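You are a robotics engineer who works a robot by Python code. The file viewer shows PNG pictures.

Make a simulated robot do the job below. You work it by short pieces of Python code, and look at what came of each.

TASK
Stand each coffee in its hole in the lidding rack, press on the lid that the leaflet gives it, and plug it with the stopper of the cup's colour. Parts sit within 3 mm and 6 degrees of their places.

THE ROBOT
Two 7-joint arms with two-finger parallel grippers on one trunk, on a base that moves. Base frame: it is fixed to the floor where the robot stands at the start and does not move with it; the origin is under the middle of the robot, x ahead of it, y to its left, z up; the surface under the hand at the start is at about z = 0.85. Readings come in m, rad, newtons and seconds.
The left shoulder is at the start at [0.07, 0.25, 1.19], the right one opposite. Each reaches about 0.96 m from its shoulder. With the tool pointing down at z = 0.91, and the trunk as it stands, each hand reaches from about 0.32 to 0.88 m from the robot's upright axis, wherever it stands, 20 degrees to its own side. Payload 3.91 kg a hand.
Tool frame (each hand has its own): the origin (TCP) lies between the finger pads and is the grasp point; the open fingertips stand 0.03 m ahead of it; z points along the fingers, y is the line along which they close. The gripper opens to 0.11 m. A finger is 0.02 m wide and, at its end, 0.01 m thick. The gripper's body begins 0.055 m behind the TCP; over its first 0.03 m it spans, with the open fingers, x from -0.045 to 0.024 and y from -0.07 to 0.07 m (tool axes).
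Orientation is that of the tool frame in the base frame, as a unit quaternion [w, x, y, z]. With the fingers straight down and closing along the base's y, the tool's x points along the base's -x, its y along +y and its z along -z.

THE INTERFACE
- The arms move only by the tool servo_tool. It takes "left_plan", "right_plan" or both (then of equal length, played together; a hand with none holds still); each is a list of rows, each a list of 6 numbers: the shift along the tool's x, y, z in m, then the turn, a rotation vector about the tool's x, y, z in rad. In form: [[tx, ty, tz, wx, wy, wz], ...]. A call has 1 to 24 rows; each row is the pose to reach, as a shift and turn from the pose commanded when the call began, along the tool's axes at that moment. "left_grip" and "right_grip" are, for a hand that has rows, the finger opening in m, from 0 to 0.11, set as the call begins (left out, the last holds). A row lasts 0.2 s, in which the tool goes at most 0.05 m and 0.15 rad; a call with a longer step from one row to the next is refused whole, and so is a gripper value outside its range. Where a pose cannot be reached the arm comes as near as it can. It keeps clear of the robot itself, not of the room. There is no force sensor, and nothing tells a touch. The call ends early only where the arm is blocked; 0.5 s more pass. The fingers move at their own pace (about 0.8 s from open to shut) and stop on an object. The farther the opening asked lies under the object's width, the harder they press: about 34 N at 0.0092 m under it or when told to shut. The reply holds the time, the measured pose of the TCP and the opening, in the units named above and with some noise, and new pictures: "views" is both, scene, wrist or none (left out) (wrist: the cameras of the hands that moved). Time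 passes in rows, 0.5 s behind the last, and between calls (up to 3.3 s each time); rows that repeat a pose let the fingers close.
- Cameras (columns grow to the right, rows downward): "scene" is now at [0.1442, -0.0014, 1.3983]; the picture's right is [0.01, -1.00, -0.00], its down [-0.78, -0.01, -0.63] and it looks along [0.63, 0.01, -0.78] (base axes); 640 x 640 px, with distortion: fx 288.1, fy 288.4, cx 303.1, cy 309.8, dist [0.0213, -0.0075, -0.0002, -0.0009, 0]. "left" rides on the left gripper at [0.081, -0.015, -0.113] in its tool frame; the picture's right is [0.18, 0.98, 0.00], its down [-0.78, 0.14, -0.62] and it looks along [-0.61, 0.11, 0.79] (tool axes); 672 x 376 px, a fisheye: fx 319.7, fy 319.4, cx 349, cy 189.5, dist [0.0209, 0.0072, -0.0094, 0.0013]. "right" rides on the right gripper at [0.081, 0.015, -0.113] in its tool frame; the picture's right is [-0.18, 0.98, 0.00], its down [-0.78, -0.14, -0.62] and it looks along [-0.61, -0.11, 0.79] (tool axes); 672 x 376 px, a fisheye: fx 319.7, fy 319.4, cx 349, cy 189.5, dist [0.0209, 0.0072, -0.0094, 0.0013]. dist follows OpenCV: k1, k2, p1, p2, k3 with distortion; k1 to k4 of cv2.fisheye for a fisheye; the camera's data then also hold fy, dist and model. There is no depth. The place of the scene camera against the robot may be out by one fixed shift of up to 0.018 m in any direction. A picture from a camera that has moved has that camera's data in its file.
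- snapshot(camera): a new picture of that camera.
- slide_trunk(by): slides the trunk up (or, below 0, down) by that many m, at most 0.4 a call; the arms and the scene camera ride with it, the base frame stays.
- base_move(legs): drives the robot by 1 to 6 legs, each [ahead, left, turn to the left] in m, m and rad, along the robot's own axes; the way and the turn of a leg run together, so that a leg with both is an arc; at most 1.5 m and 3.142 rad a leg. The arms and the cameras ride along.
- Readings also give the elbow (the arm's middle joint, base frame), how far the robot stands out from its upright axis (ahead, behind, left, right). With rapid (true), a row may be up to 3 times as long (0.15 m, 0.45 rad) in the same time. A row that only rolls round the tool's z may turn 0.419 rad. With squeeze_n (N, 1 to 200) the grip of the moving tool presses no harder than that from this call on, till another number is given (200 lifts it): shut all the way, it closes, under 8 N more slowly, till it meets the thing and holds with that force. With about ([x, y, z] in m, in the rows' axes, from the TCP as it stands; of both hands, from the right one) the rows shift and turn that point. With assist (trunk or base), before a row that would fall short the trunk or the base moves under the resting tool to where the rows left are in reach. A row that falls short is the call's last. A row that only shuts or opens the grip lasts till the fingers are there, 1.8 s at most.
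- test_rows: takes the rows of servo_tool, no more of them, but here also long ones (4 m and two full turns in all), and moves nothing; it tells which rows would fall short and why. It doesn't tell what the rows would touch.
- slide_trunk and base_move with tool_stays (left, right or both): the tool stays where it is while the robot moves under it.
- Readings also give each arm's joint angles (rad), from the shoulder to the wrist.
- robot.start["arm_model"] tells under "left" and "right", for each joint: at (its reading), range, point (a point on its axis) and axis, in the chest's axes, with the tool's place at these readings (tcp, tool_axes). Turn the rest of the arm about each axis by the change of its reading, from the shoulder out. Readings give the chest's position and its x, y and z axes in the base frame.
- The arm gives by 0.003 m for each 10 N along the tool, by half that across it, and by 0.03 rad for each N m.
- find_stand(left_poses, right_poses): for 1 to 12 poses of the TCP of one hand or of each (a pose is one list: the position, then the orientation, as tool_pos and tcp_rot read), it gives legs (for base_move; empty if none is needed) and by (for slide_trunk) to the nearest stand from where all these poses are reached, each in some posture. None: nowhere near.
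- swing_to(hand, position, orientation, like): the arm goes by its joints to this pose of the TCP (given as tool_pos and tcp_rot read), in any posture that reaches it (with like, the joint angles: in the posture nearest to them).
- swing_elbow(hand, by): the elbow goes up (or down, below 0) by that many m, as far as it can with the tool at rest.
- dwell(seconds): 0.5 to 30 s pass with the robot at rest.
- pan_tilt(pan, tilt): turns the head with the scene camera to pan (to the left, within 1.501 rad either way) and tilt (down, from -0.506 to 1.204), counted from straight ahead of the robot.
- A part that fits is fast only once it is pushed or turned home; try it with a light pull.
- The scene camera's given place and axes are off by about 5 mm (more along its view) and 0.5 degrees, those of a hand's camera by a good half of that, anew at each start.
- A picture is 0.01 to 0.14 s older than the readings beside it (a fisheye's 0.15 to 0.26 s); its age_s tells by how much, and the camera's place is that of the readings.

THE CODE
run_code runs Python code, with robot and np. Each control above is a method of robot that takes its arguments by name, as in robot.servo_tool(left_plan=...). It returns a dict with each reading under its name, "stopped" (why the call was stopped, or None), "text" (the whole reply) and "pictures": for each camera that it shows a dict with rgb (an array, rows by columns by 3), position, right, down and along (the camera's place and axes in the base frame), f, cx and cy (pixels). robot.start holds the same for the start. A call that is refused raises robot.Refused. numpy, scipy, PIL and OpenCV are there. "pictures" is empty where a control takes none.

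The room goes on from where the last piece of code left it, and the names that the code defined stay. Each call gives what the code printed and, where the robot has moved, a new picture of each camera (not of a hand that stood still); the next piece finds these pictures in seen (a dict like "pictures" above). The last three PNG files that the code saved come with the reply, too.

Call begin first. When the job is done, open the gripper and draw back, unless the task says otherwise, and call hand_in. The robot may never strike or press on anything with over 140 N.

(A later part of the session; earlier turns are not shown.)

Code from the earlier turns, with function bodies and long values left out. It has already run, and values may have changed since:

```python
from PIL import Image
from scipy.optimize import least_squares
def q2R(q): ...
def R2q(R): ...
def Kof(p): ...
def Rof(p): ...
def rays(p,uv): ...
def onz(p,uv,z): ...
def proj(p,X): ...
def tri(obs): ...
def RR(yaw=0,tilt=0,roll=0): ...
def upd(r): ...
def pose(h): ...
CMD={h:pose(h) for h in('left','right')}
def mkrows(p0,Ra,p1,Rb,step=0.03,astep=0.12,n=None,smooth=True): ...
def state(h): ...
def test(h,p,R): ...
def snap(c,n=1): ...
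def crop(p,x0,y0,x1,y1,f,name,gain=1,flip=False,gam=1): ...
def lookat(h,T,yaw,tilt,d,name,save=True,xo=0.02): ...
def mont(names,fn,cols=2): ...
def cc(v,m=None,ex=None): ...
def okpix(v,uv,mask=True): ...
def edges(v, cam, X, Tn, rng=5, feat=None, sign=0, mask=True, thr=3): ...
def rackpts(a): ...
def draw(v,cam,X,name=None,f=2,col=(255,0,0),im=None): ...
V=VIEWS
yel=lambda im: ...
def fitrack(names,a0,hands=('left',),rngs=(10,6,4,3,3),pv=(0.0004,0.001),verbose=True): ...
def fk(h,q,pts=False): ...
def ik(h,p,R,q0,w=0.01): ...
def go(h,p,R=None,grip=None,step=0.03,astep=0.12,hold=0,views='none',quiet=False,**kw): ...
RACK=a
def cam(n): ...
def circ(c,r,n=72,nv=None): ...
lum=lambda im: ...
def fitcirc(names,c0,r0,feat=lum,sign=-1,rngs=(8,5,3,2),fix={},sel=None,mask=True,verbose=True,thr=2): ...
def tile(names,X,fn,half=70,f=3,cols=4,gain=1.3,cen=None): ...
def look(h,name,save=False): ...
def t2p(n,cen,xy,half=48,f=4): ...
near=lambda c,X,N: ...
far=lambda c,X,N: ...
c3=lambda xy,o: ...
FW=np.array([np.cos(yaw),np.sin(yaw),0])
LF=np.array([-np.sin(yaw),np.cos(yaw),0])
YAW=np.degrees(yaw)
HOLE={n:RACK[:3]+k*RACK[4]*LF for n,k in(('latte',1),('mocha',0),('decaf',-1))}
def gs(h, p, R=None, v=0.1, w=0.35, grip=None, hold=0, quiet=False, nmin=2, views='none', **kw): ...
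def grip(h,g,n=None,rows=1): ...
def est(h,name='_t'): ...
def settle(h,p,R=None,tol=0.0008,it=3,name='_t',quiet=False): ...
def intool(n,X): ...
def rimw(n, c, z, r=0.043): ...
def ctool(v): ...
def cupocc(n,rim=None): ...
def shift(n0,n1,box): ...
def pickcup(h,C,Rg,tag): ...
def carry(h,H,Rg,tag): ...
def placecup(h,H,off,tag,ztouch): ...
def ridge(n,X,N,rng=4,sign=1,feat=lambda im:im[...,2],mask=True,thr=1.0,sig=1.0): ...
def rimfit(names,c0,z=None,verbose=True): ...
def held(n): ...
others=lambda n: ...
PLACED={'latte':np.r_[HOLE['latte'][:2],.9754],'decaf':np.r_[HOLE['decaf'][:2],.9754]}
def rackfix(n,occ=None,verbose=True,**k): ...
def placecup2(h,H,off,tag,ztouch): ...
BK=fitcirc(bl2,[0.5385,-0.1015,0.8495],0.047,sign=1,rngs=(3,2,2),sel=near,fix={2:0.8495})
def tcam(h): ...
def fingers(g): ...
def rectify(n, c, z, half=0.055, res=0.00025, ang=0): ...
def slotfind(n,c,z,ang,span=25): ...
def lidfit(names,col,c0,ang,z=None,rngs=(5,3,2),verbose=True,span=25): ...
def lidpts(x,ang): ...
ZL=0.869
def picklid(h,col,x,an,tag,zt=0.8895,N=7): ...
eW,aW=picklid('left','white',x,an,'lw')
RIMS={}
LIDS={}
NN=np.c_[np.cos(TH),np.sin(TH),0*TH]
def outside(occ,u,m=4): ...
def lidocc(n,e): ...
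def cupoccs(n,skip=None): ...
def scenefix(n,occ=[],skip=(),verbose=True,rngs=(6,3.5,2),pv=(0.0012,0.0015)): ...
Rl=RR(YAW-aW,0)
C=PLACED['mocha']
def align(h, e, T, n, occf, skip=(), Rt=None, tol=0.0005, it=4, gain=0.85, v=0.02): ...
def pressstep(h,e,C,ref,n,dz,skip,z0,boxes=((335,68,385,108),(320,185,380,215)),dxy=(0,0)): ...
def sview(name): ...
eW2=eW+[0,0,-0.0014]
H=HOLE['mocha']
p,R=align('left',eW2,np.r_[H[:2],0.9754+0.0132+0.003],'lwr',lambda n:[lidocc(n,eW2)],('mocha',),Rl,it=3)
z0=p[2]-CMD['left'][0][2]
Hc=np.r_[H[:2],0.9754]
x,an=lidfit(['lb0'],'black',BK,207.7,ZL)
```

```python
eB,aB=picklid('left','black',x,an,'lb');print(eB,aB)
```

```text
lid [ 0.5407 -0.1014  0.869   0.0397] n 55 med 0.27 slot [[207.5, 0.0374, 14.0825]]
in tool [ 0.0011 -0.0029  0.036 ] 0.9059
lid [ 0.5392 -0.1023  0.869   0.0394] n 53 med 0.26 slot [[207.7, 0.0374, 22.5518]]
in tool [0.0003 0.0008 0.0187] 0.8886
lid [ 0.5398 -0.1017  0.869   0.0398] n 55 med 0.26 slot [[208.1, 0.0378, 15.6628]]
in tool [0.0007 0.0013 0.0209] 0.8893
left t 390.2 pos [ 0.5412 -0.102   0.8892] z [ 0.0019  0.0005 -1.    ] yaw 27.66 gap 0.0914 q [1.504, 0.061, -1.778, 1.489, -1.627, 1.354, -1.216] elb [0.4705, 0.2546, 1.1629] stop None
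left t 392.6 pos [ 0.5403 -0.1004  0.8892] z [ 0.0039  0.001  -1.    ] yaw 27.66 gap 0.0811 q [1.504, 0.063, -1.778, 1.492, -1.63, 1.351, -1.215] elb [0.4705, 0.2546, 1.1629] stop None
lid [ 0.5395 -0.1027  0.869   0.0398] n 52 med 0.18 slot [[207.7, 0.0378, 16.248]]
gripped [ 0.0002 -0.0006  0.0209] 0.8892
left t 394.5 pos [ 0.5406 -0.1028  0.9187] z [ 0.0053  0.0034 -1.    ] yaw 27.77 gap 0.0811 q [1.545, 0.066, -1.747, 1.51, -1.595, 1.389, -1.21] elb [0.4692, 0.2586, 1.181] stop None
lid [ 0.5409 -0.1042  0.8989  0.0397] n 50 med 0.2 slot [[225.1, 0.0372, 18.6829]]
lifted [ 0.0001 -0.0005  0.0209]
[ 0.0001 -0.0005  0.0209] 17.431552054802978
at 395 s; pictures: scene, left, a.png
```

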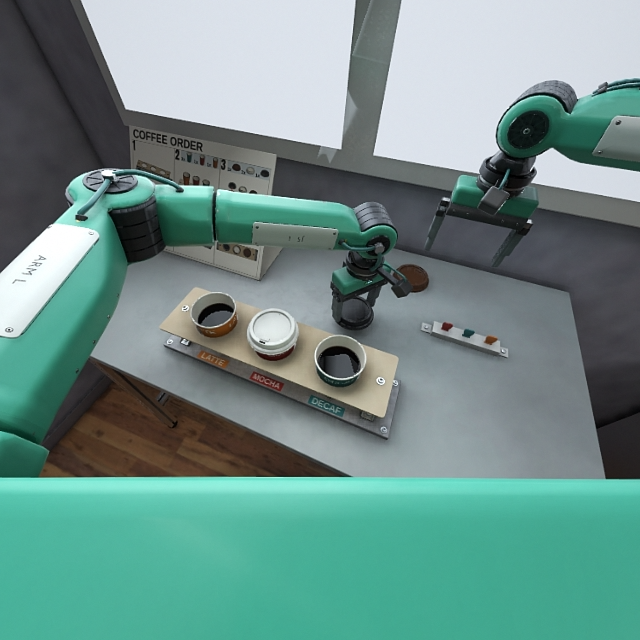

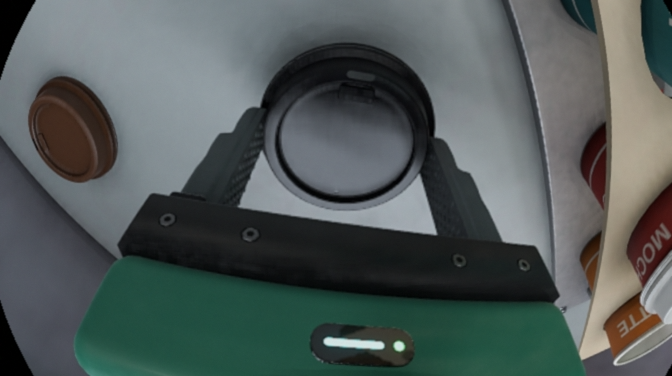

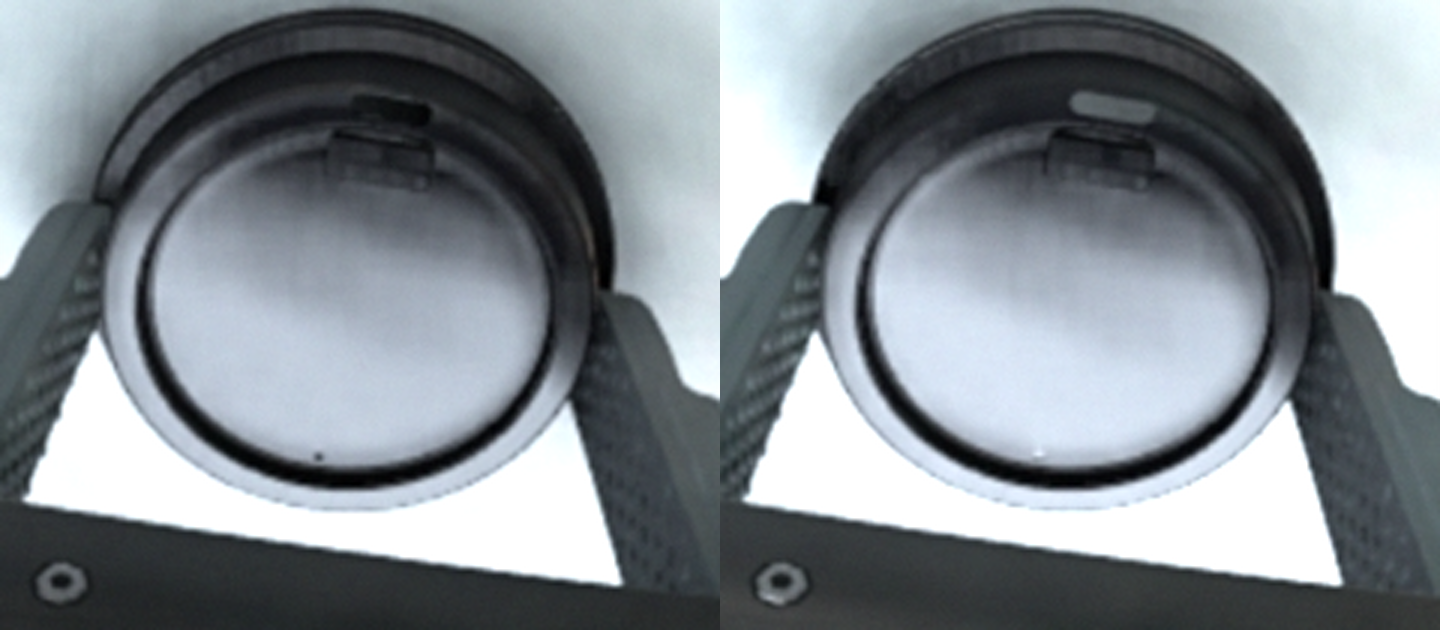

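```python
eB=np.array([0.0004,-0.0007,0.0214]); aB=0.2; Rl=RR(YAW-aB,0); C=PLACED['latte']
gs('left',[CMD['left'][0][0],CMD['left'][0][1],1.07],v=0.08,quiet=True)
gs('left',np.r_[(C+FW*0.05+LF*0.0)[:2],1.07],Rl,v=0.12,w=0.4)
look('left','lb5'); scenefix('lb5',[lidocc('lb5',eB)],skip=('latte',))
x,X=rimfit(['lb5'],C,.9754); print((x[:3]-C)*1000)
draw(V['lb5'],cam('lb5'),np.vstack([rackpts(RACK)[0],RIMS['latte'],RIMS['decaf'],lidpts(*LIDS['mocha'][1:])]),'a.png');
gs('left',np.r_[C[:2],1.035],Rl,v=0.06)
p,R=align('left',eB,C+[0,0,0.0245],'lb7',lambda n:[lidocc(n,eB)],('latte',),Rl)
draw(V['lb7'],cam('lb7'),np.vstack([rackpts(RACK)[0],RIMS['latte'],RIMS['decaf'],lidpts(*LIDS['mocha'][1:])]),'b.png');
```

```text
left t 400.1 pos [0.5225 0.1653 1.0687] z [ 0.0055 -0.0032 -1.    ] yaw -23.65 gap 0.0811 q [1.709, 0.749, -1.555, 1.972, -1.442, 1.625, -2.325] elb [0.3744, 0.5069, 1.2353] stop None
fix lb5 {'rack': 30, 'decaf': 23, 'mocha': 32} 0.07 [ 0.3 -0.4 -0.2] [ 0.07 -0.12  0.01]
rim [0.477  0.1814 0.9754 0.0406] oval mm 7.2 n 31 med 0.24
[ 0.8684 -0.123  -0.    ]
left t 402.7 pos [0.4758 0.1833 1.0337] z [ 0.0055 -0.0032 -1.    ] yaw -23.54 gap 0.0811 q [1.656, 0.841, -1.576, 2.136, -1.497, 1.585, -2.257] elb [0.3473, 0.5347, 1.2169] stop None
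  err [-0.62  0.7  12.79] rot [-0.09 -0.3  -0.22]
  err [ 0.88 -0.28 -0.85] rot [-0.06 -0.29 -0.22]
  err [-0.06 -0.7   0.81] rot [-0.09 -0.26 -0.22]
  err [ 0.11 -0.08 -0.78] rot [-0.08 -0.28 -0.21]
at 407 s; pictures: scene, left, a.png, b.png
```

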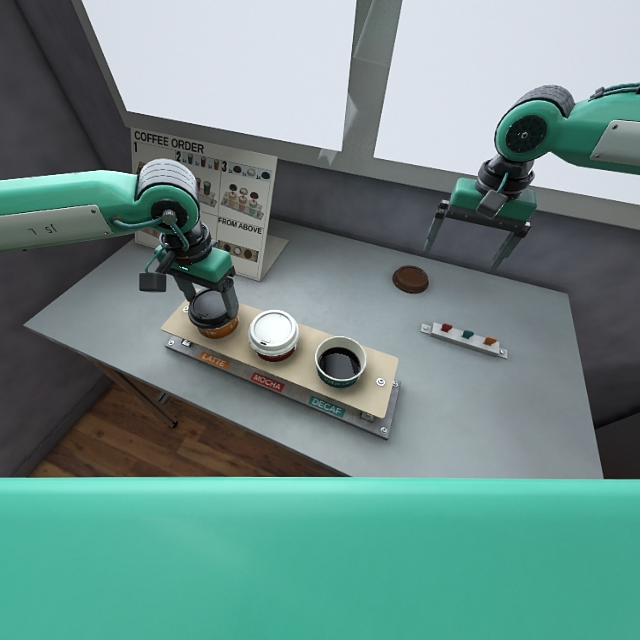

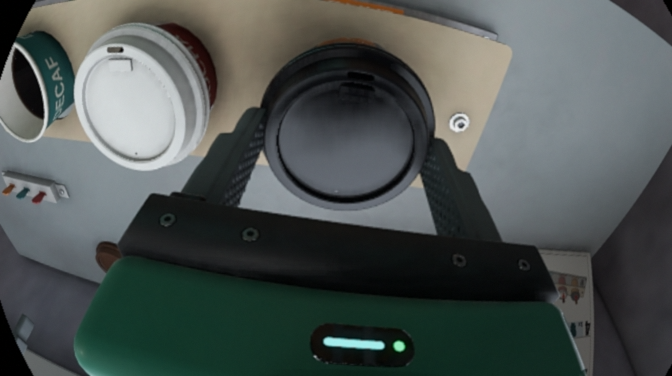

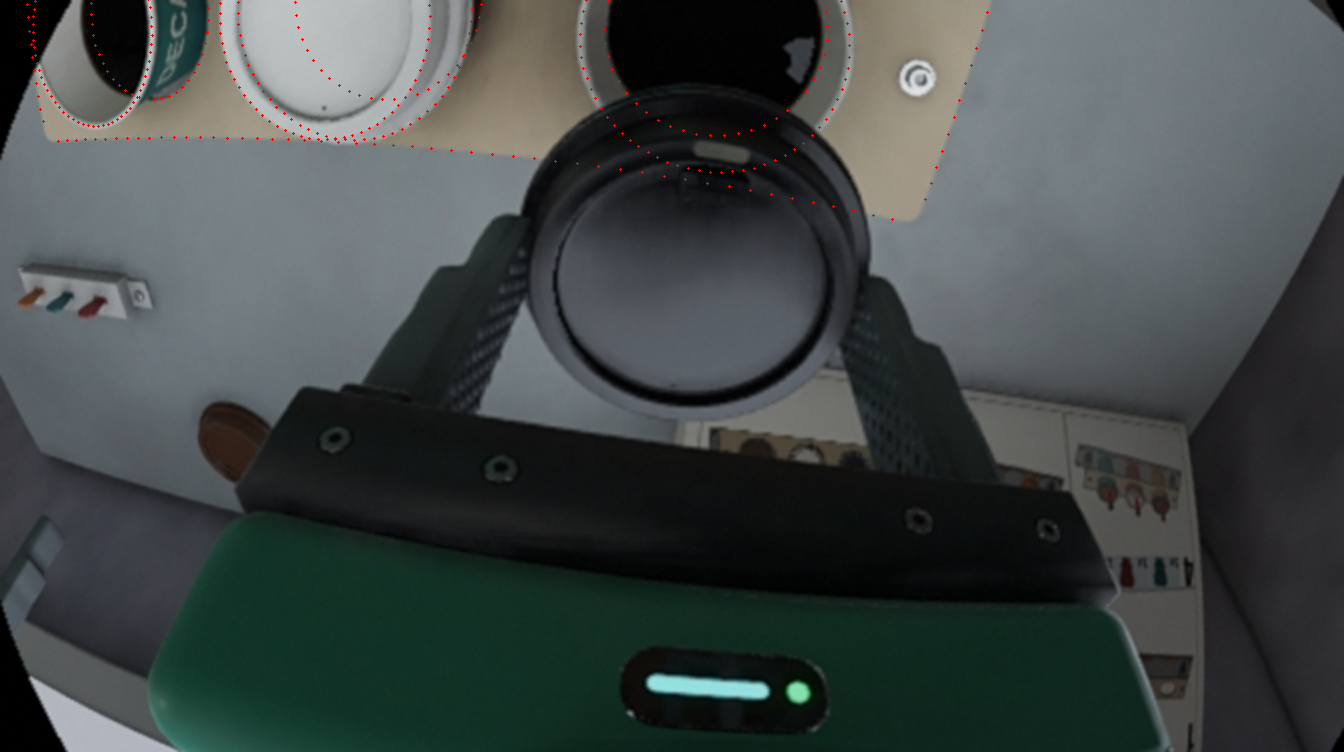

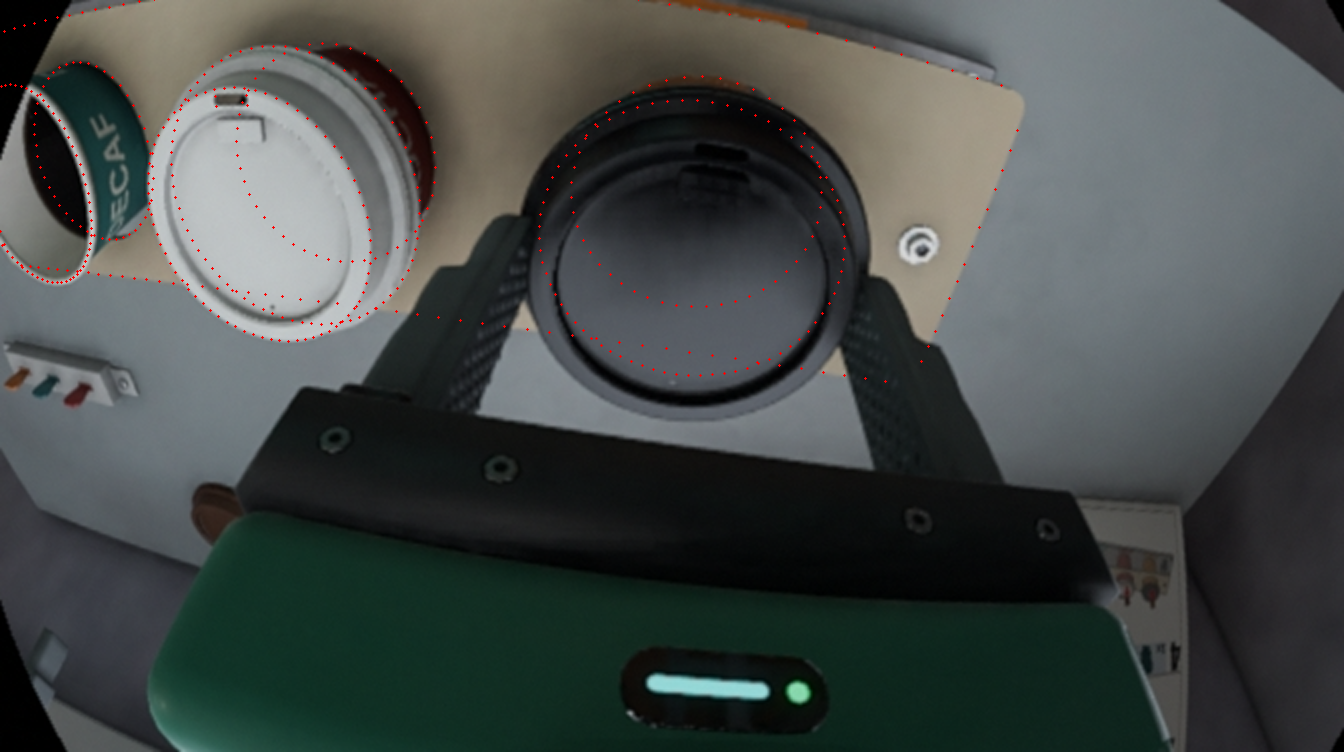

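```python
z0=p[2]-CMD['left'][0][2]; print(z0); d=np.zeros(3); lag=0
BX=((300,45,400,62),(320,190,380,215))
for i in range(14):
    lag,d=pressstep('left',eB,C,'lb7','lbp%d'%i,0.002,('latte',),z0,BX,dxy=-d[:2]*0.0005 if np.hypot(*d[:2])>0.6 and lag<1 else (0,0))
    if lag>9: break
```

```text
-0.0017198621654859192
lbp0 lid-cup [ 0.3 -0.6 22.2] lag 0.4 lag(read) -0.9 slip [array([0.3, 0.1], dtype=float32), array([ 0., -0.], dtype=float32)] gap 0.0811 tilt [ 0.2 -0.1]
lbp1 lid-cup [-0.7 -0.8 20.3] lag 0.6 lag(read) -0.6 slip [array([0.1, 0.1], dtype=float32), array([0., 0.], dtype=float32)] gap 0.0811 tilt [ 0.2 -0.1]
lbp2 lid-cup [ 0.4  0.2 18.2] lag 0.4 lag(read) -1.2 slip [array([0.1, 0.1], dtype=float32), array([ 0., -0.], dtype=float32)] gap 0.0811 tilt [ 0.3 -0.1]
lbp3 lid-cup [ 0.3  0.5 15.7] lag -0.1 lag(read) -2.5 slip [array([-0.1,  0.1], dtype=float32), array([ 0., -0.], dtype=float32)] gap 0.0811 tilt [ 0.2 -0.1]
lbp4 lid-cup [ 1.1 -0.2 14.1] lag 0.4 lag(read) -0.3 slip [array([0. , 0.1], dtype=float32), array([-0., -0.], dtype=float32)] gap 0.0811 tilt [ 0.2 -0.1]
lbp5 lid-cup [ 0.5 -0.2 13.5] lag 1.7 lag(read) 1.3 slip [array([0. , 0.1], dtype=float32), array([-0., -0.], dtype=float32)] gap 0.0811 tilt [ 0.3 -0.1]
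lbp6 lid-cup [ 0.1 -0.1 12.7] lag 2.9 lag(read) 2.4 slip [array([0. , 0.8], dtype=float32), array([0.1, 1.1], dtype=float32)] gap 0.0811 tilt [ 0.4 -0.2]
lbp7 lid-cup [-0.  -0.2 12.3] lag 4.6 lag(read) 4.4 slip [array([0.1, 1. ], dtype=float32), array([0.1, 1.5], dtype=float32)] gap 0.0811 tilt [ 0.5 -0.1]
lbp8 lid-cup [-0.1 -0.2 12.2] lag 6.5 lag(read) 6.3 slip [array([0.1, 1. ], dtype=float32), array([0.2, 1.5], dtype=float32)] gap 0.0811 tilt [ 0.4 -0.1]
lbp9 lid-cup [-0.1 -0.2 12.2] lag 8.5 lag(read) 8.3 slip [array([0. , 0.9], dtype=float32), array([0.1, 1.6], dtype=float32)] gap 0.0811 tilt [ 0.4 -0.1]
lbp10 lid-cup [-0.1 -0.3 12.1] lag 10.4 lag(read) 10.2 slip [array([0.1, 1. ], dtype=float32), array([0.1, 1.6], dtype=float32)] gap 0.0811 tilt [ 0.5 -0.1]
at 420 s; pictures: scene, left
```

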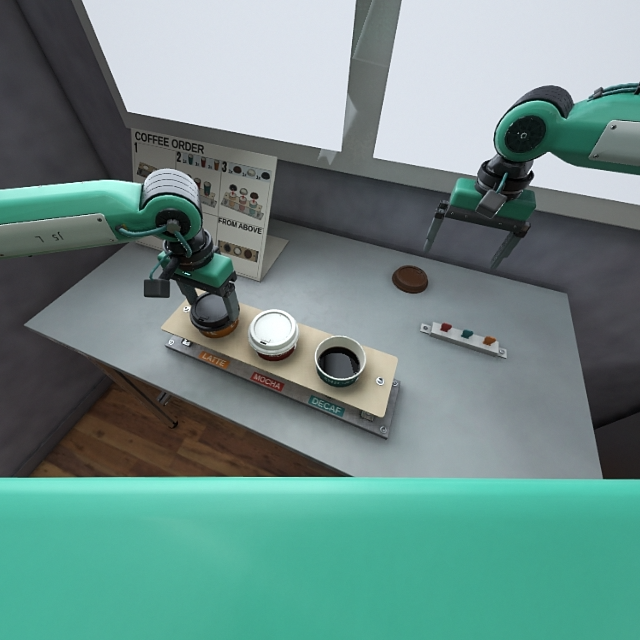

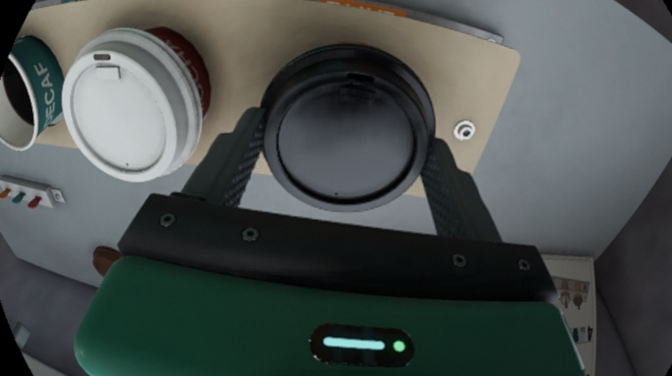

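```python
lag,d=pressstep('left',eB,C,'lb7','lbq0',-0.011,('latte',),z0,BX); sview('s0')
lag,d=pressstep('left',eB,C,'lb7','lbq1',-0.004,('latte',),z0,BX)
lag,d=pressstep('left',eB,C,'lb7','lbq2',-0.007,('latte',),z0,BX); sview('s1')
Image.fromarray(np.hstack([crop(V[n],178,285,258,355,9,None,1.6) for n in('s0','s1')])).save('a.png')
```

```text
lbq0 lid-cup [-1.2  1.  13.2] lag 0.5 lag(read) -0.3 slip [array([-0.1,  0.9], dtype=float32), array([-0. ,  1.6], dtype=float32)] gap 0.0811 tilt [ 0.2 -0.1]
lbq1 lid-cup [-0.8  0.7 16. ] lag -0.7 lag(read) -1.9 slip [array([-0. ,  0.9], dtype=float32), array([0. , 1.6], dtype=float32)] gap 0.0811 tilt [ 0.2 -0.1]
lbq2 lid-cup [-0.2  1.  24.3] lag 0.6 lag(read) -0.1 slip [array([0.1, 0.9], dtype=float32), array([0. , 1.6], dtype=float32)] gap 0.0811 tilt [ 0.2 -0.1]
at 425 s; pictures: scene, left, a.png
```

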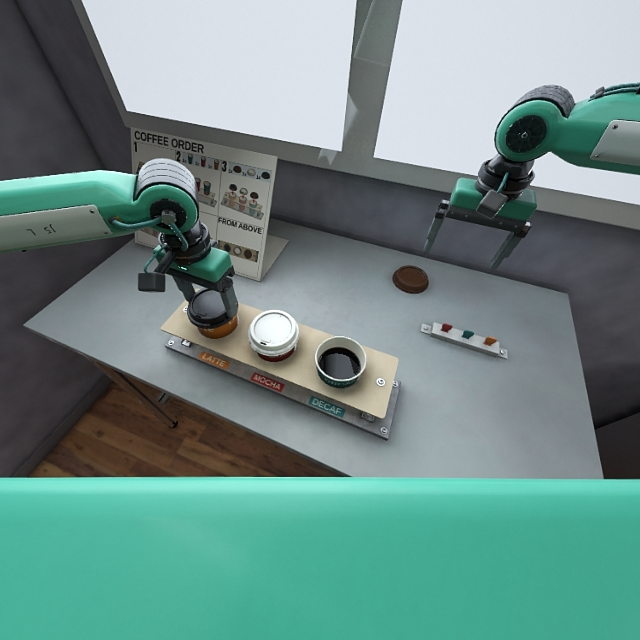

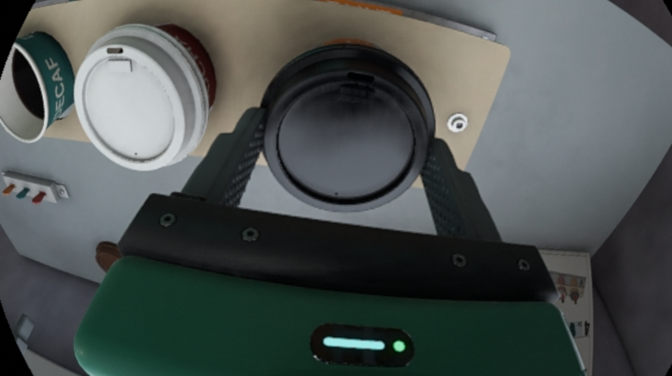

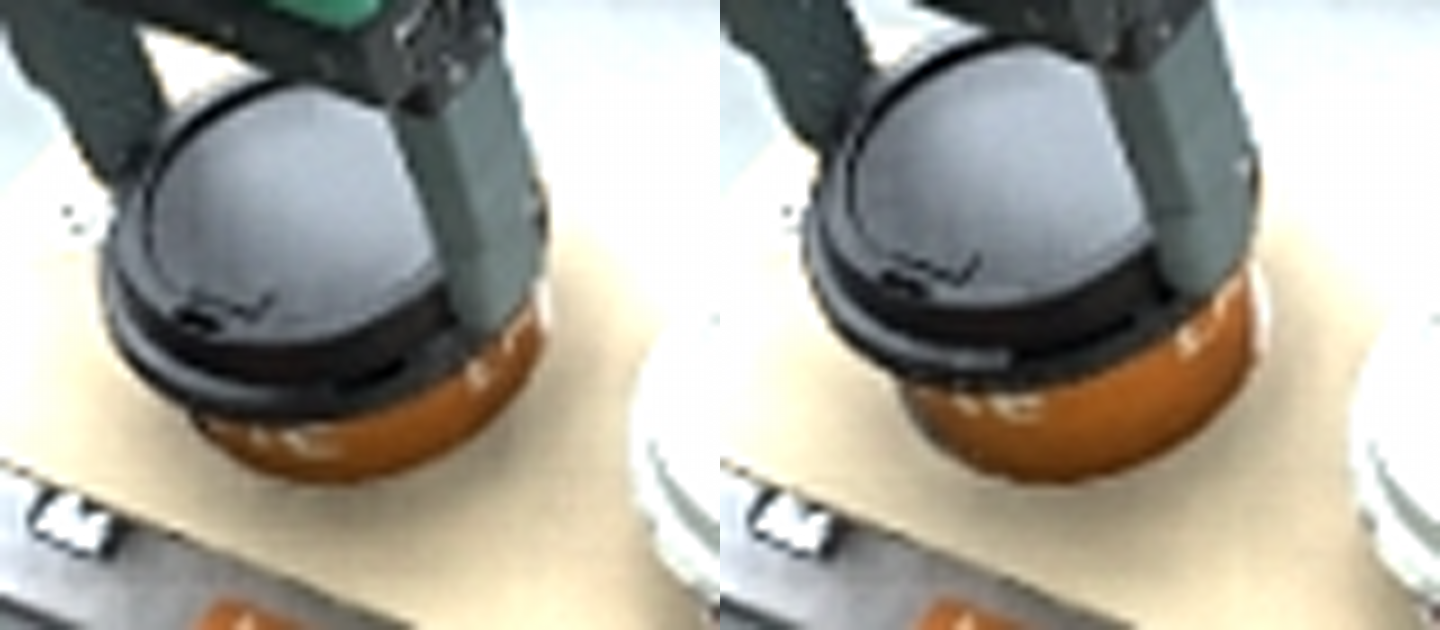

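```python
def setdown(h,e2,name,col,tag,Rl,ref,BX):
    H=HOLE[name]; Hc=np.r_[H[:2],0.9754]
    p,R=align(h,e2,Hc+[0,0,0.0134+0.003],tag+'r',lambda n:[lidocc(n,e2)],(name,),Rl,it=3)
    z0=p[2]-CMD[h][0][2]
    lag,d=pressstep(h,e2,Hc,ref,tag+'s',(p+R@e2)[2]-0.9888+0.0012,(name,),z0,BX)
    grip(h,0.090,7,rows=3)
    gs(h,CMD[h][0]+[0,0,0.06],v=0.06)
    look(h,tag+'t'); PLACED[name]=Hc; LIDS[name]=(col,np.r_[Hc[:2],.989,.04],YAW+180); scenefix(tag+'t',[],(name,))
    x,an=lidfit([tag+'t'],col,Hc+[0,0,.0134],YAW+180,0.989,span=10); print((x[:3]-Hc)*1000,an-YAW-180)
    LIDS[name]=(col,x,an); PLACED[name]=np.r_[x[:2],.9754]
    tile([tag+'t'],lidpts(x,an),'a.png',half=90,f=4,gain=1.8)
setdown('left',eB+[0,0,-0.0013],'latte','black','lb',Rl,'lbq2',BX)
gs('left',[0.50,0.36,1.12],RR(10,0),v=0.14,w=0.4)
```

```text
err [-0.27  0.08  9.15] rot [-0.09 -0.24 -0.21]
  err [-0.54 -0.47  0.07] rot [-0.07 -0.25 -0.21]
  err [ 0.74 -0.75  0.52] rot [-0.07 -0.24 -0.21]
  err [-0.44 -0.37 -0.61] rot [-0.08 -0.22 -0.23]
lbs lid-cup [-0.7 -0.3 14. ] lag 1.8 lag(read) 1.4 slip [array([-0.2,  0.1], dtype=float32), array([-0.1,  0.1], dtype=float32)] gap 0.0811 tilt [ 0.3 -0.2]
left t 431.8 pos [0.4758 0.184  1.0088] z [ 0.0055 -0.0032 -1.    ] yaw -23.32 gap 0.0901 q [1.604, 0.845, -1.6, 2.142, -1.562, 1.546, -2.255] elb [0.3507, 0.5346, 1.2055] stop None
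left t 433.3 pos [0.4752 0.1839 1.0681] z [ 0.007  -0.0055 -1.    ] yaw -23.43 gap 0.0902 q [1.702, 0.845, -1.543, 2.129, -1.438, 1.623, -2.26] elb [0.3487, 0.5356, 1.2362] stop None
fix lbt {'rack': 38, 'decaf': 45, 'mocha': 57} 0.1 [ 0.6 -0.5  1.3] [ 0.05  0.04 -0.01]
lid [0.4768 0.1819 0.989  0.0399] n 53 med 0.16 slot [[156.9297, 0.0374, 27.255]]
[ 0.7468 -0.4986 13.6   ] -2.842170943040401e-14
left t 436.4 pos [0.5013 0.3629 1.1185] z [ 0.0003 -0.004  -1.    ] yaw 9.87 gap 0.0902 q [1.778, 1.187, -1.51, 1.983, -1.395, 1.766, -2.155] elb [0.2331, 0.6121, 1.2329] stop None
at 436 s; pictures: scene, left, a.png
```

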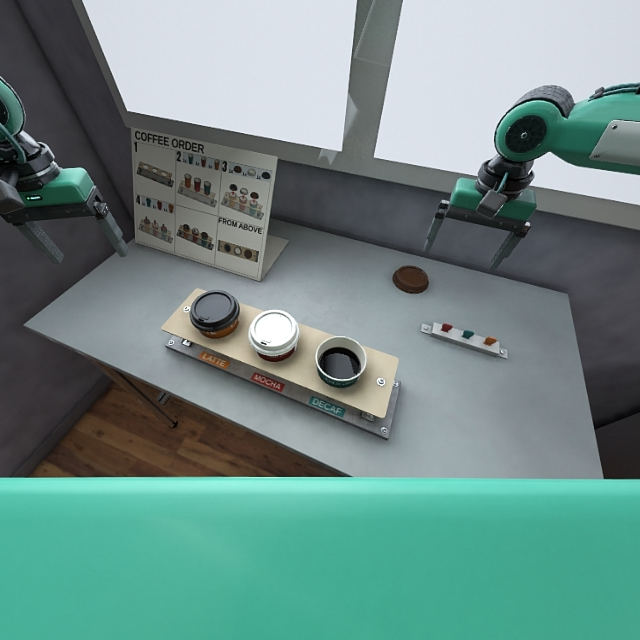

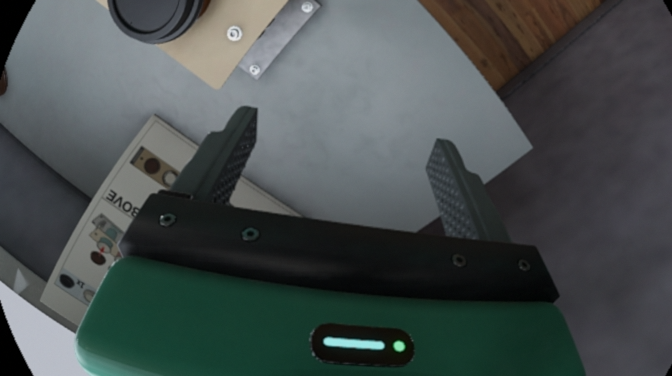

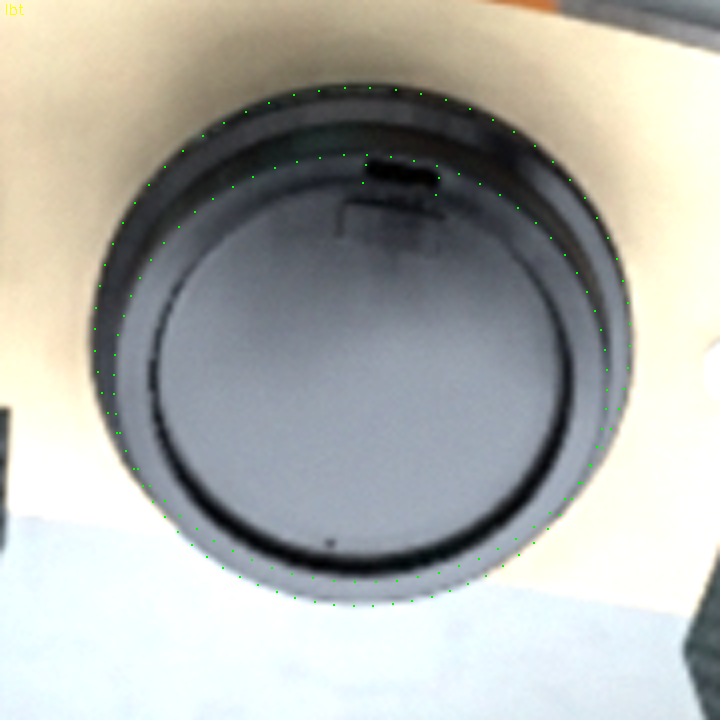

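```python
_lidfit=lidfit
def lidfit(names,col,c0,ang,z=None,rngs=(5,3,2),verbose=True,span=12):
    if col=='white': return _lidfit(names,col,c0,ang,z,rngs,verbose,span)
    x=np.r_[c0[:3],0.0]
    if z is not None: x[2]=z
    mk=lambda y:np.vstack([circ(y[:3],.0397+y[3])[0],circ(y[:3]-[0,0,.0190],.0470+y[3])[0]]); N=np.vstack([NN,NN])
    for rng in rngs:
        X=mk(x); E={}
        for n in names:
            cm=cam(n); nr=((cm['position']-X)*N).sum(1); k=np.r_[nr[:72]<-0.085,nr[72:]>-0.03]
            I,u,nn=edges(V[n],cm,X[k],N[k],rng,lum,1,True,2); E[n]=(np.where(k)[0][I],u,nn)
        def res(y):
            X=mk(y); return np.concatenate([((proj(cam(n),X[E[n][0]])-E[n][1])*E[n][2]).sum(1) for n in names]+[[y[3]*3e3]]+([[(y[2]-z)*1e5]] if z is not None else []))
        so=least_squares(res,x,loss='cauchy',f_scale=.6 if rng<5 else 1.5,x_scale=1e-3);x=so.x
    x[3]+=.0397
    sl=[slotfind(n,x,x[2],ang,span) for n in names]
    if verbose: print('lid',x,'n',len(so.fun),'med',np.median(abs(so.fun)).round(2),'slot',np.round(sl,4).tolist())
    return x,np.mean([s_[0] for s_ in sl])
x,an=lidfit(['lbt'],'black',LIDS['latte'][1],YAW+180,0.989); print((x[:2]-HOLE['latte'][:2])*1000,an-YAW-180); LIDS['latte']=('black',x,an)
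xb,anb=lidfit(['r14'],'brown',[0.680,-0.277,ZL],-54,ZL)
gs('right',[xb[0],xb[1],1.03],RR(50,0),v=0.12,w=0.45,grip=0.104)
t=test('right',[xb[0],xb[1],0.89],RR(anb+180,0)); assert 'every row' in t['text']
gs('right',[xb[0],xb[1],0.99],RR(anb+180,0),v=0.12,w=0.45)
gs('right',[xb[0],xb[1],0.93],v=0.07)
look('right','rb0')
x,an=lidfit(['rb0'],'brown',xb,anb,ZL);print(intool('rb0',x[:3]))
tile(['rb0'],lidpts(x,an),'a.png',half=100,f=4,gain=1.8);
```

```text
lid [0.4766 0.1821 0.989  0.04  ] n 56 med 0.08 slot [[156.9297, 0.0372, 27.362]]
[ 0.5055 -0.326 ] -2.842170943040401e-14
lid [ 0.68   -0.2777  0.869   0.0398] n 31 med 0.12 slot [[-53.6, 0.0366, 19.9452]]
right t 439.8 pos [ 0.6782 -0.2773  1.0311] z [-0.0018 -0.0008 -1.    ] yaw 50.16 gap 0.1036 q [1.829, 0.707, -1.902, 1.44, 1.784, -1.435, -0.188] elb [0.3789, -0.4943, 1.2669] stop None
every row is in reach
right t 443.6 pos [ 0.6797 -0.2781  0.9882] z [-0.0027 -0.0009 -1.    ] yaw -233.9 gap 0.1036 q [1.728, 0.716, -1.852, 1.438, 1.712, -1.41, -1.504] elb [0.3803, -0.4979, 1.2362] stop None
right t 445.0 pos [ 0.6794 -0.2784  0.9303] z [-0.0027 -0.0009 -1.    ] yaw -233.9 gap 0.1036 q [1.646, 0.702, -1.881, 1.421, 1.67, -1.319, -1.503] elb [0.3906, -0.496, 1.2154] stop None
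lid [ 0.68   -0.2784  0.869   0.0397] n 56 med 0.1 slot [[-53.6, 0.0368, 31.6817]]
[ 0.0018 -0.0027  0.0614]
at 446 s; pictures: scene, right, a.png
```

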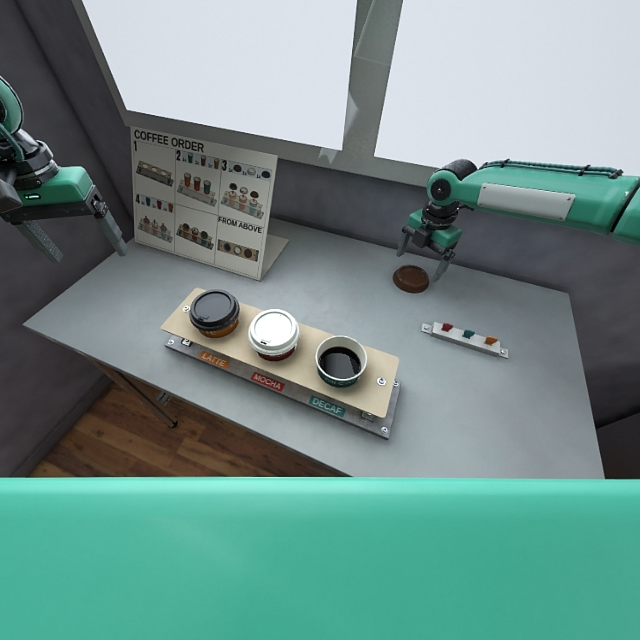

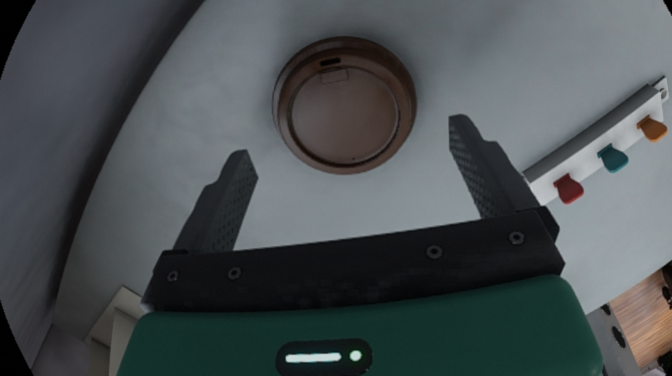

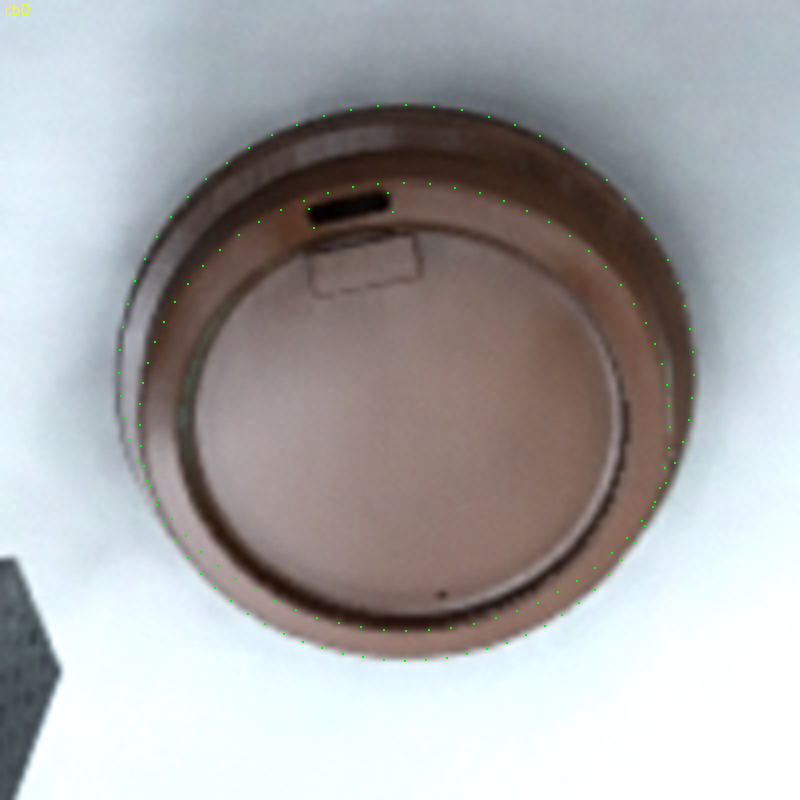

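```python
eN,aN=picklid('right','brown',x,an,'rb');print(eN,aN)
```

```text
lid [ 0.6807 -0.2789  0.869   0.0398] n 56 med 0.08 slot [[-53.6, 0.0368, 31.3741]]
in tool [-0.001   0.0008  0.037 ] 0.9058
lid [ 0.6815 -0.2783  0.869   0.0399] n 56 med 0.12 slot [[-53.4, 0.037, 30.1031]]
in tool [ 0.0012 -0.0007  0.0207] 0.8878
lid [ 0.6805 -0.2786  0.869   0.0395] n 56 med 0.11 slot [[-53.4, 0.0366, 31.1435]]
in tool [0.0001 0.0002 0.0199] 0.8901
right t 450.9 pos [ 0.6825 -0.2776  0.8897] z [-0.0027 -0.0009 -1.    ] yaw -233.39 gap 0.0918 q [1.578, 0.679, -1.895, 1.377, 1.637, -1.257, -1.522] elb [0.3906, -0.4851, 1.1935] stop None
right t 453.3 pos [ 0.6826 -0.2777  0.8901] z [-0.0054 -0.0018 -1.    ] yaw -233.74 gap 0.0809 q [1.578, 0.675, -1.894, 1.374, 1.641, -1.262, -1.518] elb [0.3944, -0.485, 1.1952] stop None
lid [ 0.6801 -0.2784  0.869   0.0396] n 55 med 0.13 slot [[-53.2, 0.0366, 29.2755]]
gripped [-0.0007 -0.0003  0.0199] 0.8901
right t 455.1 pos [ 0.6821 -0.2771  0.9188] z [-0.0054 -0.0018 -1.    ] yaw -233.74 gap 0.0809 q [1.614, 0.689, -1.871, 1.396, 1.653, -1.311, -1.515] elb [0.3908, -0.49, 1.2083] stop None
lid [ 0.6803 -0.2775  0.9009  0.0396] n 55 med 0.08 slot [[-52.2, 0.035, 7.694]]
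lifted [-0.0008 -0.0003  0.0199]
[-0.0008 -0.0003  0.0199] 1.502528028775771
at 456 s; pictures: scene, right, a.png
```

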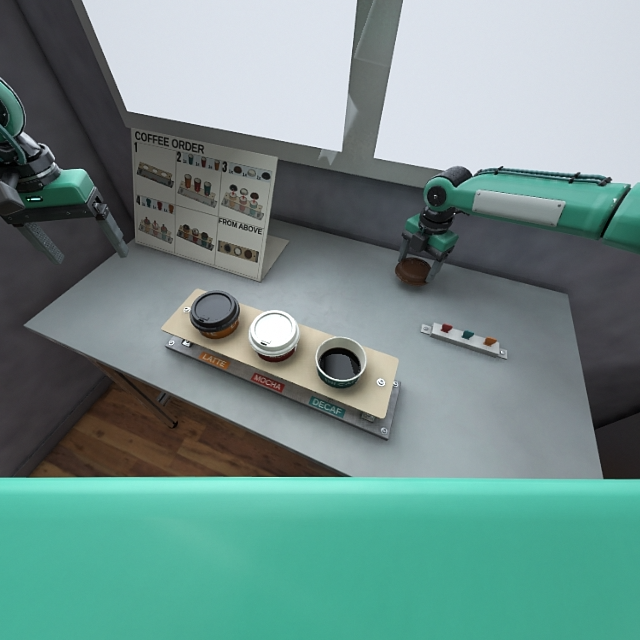

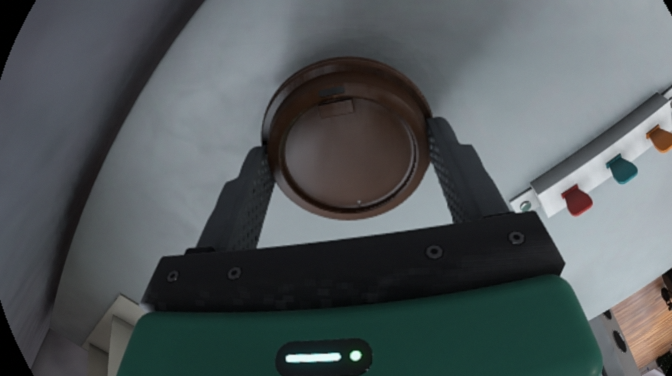

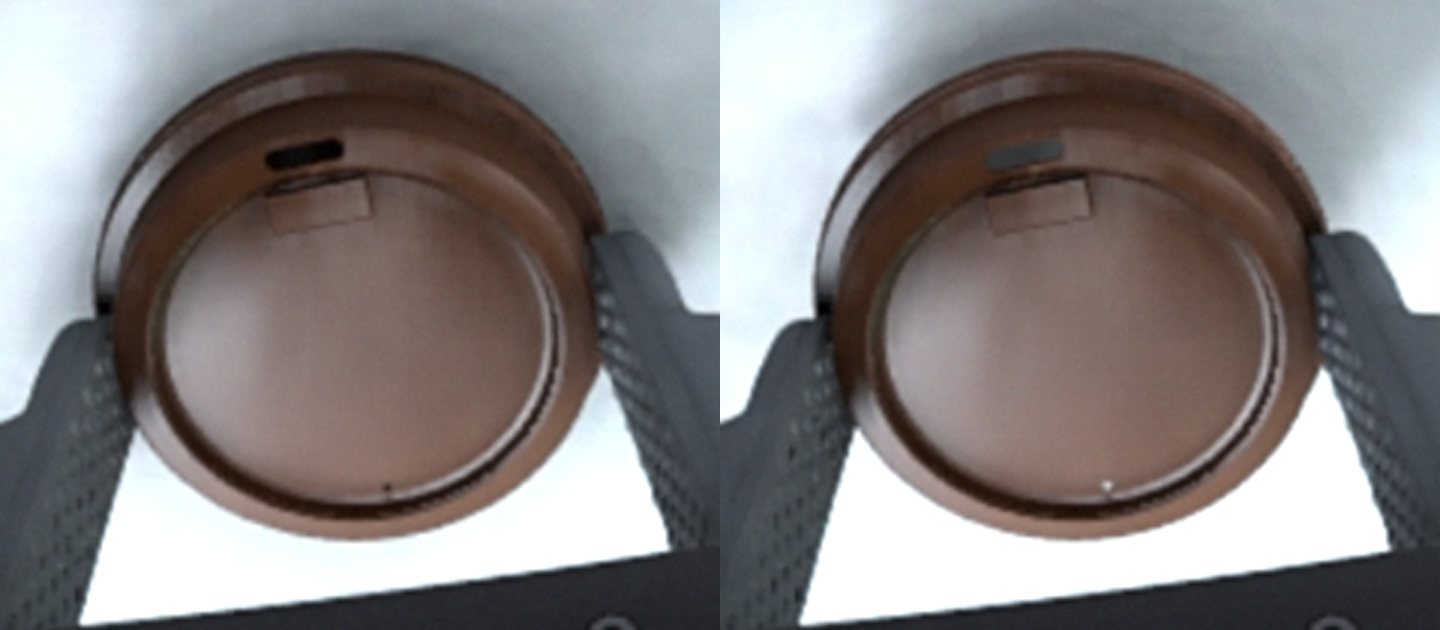

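```python
eN=np.array([-0.0011,-0.0003,0.0205]); aN=0.4; Rl=RR(YAW-aN,0); C=PLACED['decaf']; h='right'
gs(h,[CMD[h][0][0],CMD[h][0][1],1.0],v=0.08,quiet=True)
gs(h,[0.58,-0.22,1.07],RR(50,0),v=0.12,w=0.45,quiet=True)
gs(h,np.r_[(C+FW*0.045)[:2],1.075],Rl,v=0.12,w=0.45)
look(h,'rb5'); scenefix('rb5',[lidocc('rb5',eN)],skip=('decaf',))
draw(V['rb5'],cam('rb5'),np.vstack([rackpts(RACK)[0],RIMS['decaf'],lidpts(*LIDS['mocha'][1:]),lidpts(*LIDS['latte'][1:])]),'a.png');
gs(h,np.r_[C[:2],1.035],Rl,v=0.06)
p,R=align(h,eN,C+[0,0,0.0245],'rb7',lambda n:[lidocc(n,eN)],('decaf',),Rl)
draw(V['rb7'],cam('rb7'),np.vstack([rackpts(RACK)[0],RIMS['decaf'],lidpts(*LIDS['mocha'][1:]),lidpts(*LIDS['latte'][1:])]),'b.png');
```

```text
right t 463.8 pos [ 0.4144 -0.0688  1.0764] z [-0.0059  0.0012 -1.    ] yaw -23.32 gap 0.0809 q [2.065, 0.508, -1.883, 2.185, 1.901, -1.283, 1.965] elb [0.3875, -0.4265, 1.3645] stop None
fix rb5 {'rack': 30, 'latte': 26, 'mocha': 37} 0.11 [-0.6  0.8  0.5] [-0.01 -0.05 -0.06]
right t 465.7 pos [ 0.374  -0.0512  1.0352] z [-0.002   0.0004 -1.    ] yaw -23.54 gap 0.0809 q [2.03, 0.426, -1.922, 2.276, 1.808, -1.196, 2.143] elb [0.4084, -0.3965, 1.3584] stop None
  err [ 0.47 -0.21 15.16] rot [-0.01  0.23 -0.1 ]
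  err [-1.39 -0.28  0.48] rot [ 0.06  0.31 -0.12]
  err [-0.31  0.71 -0.13] rot [ 0.04  0.27 -0.13]
  err [ 0.88 -0.37 -0.14] rot [ 0.07  0.22 -0.11]
  err [ 0.05 -0.31  0.26] rot [ 0.04  0.29 -0.12]
at 472 s; pictures: scene, right, a.png, b.png
```

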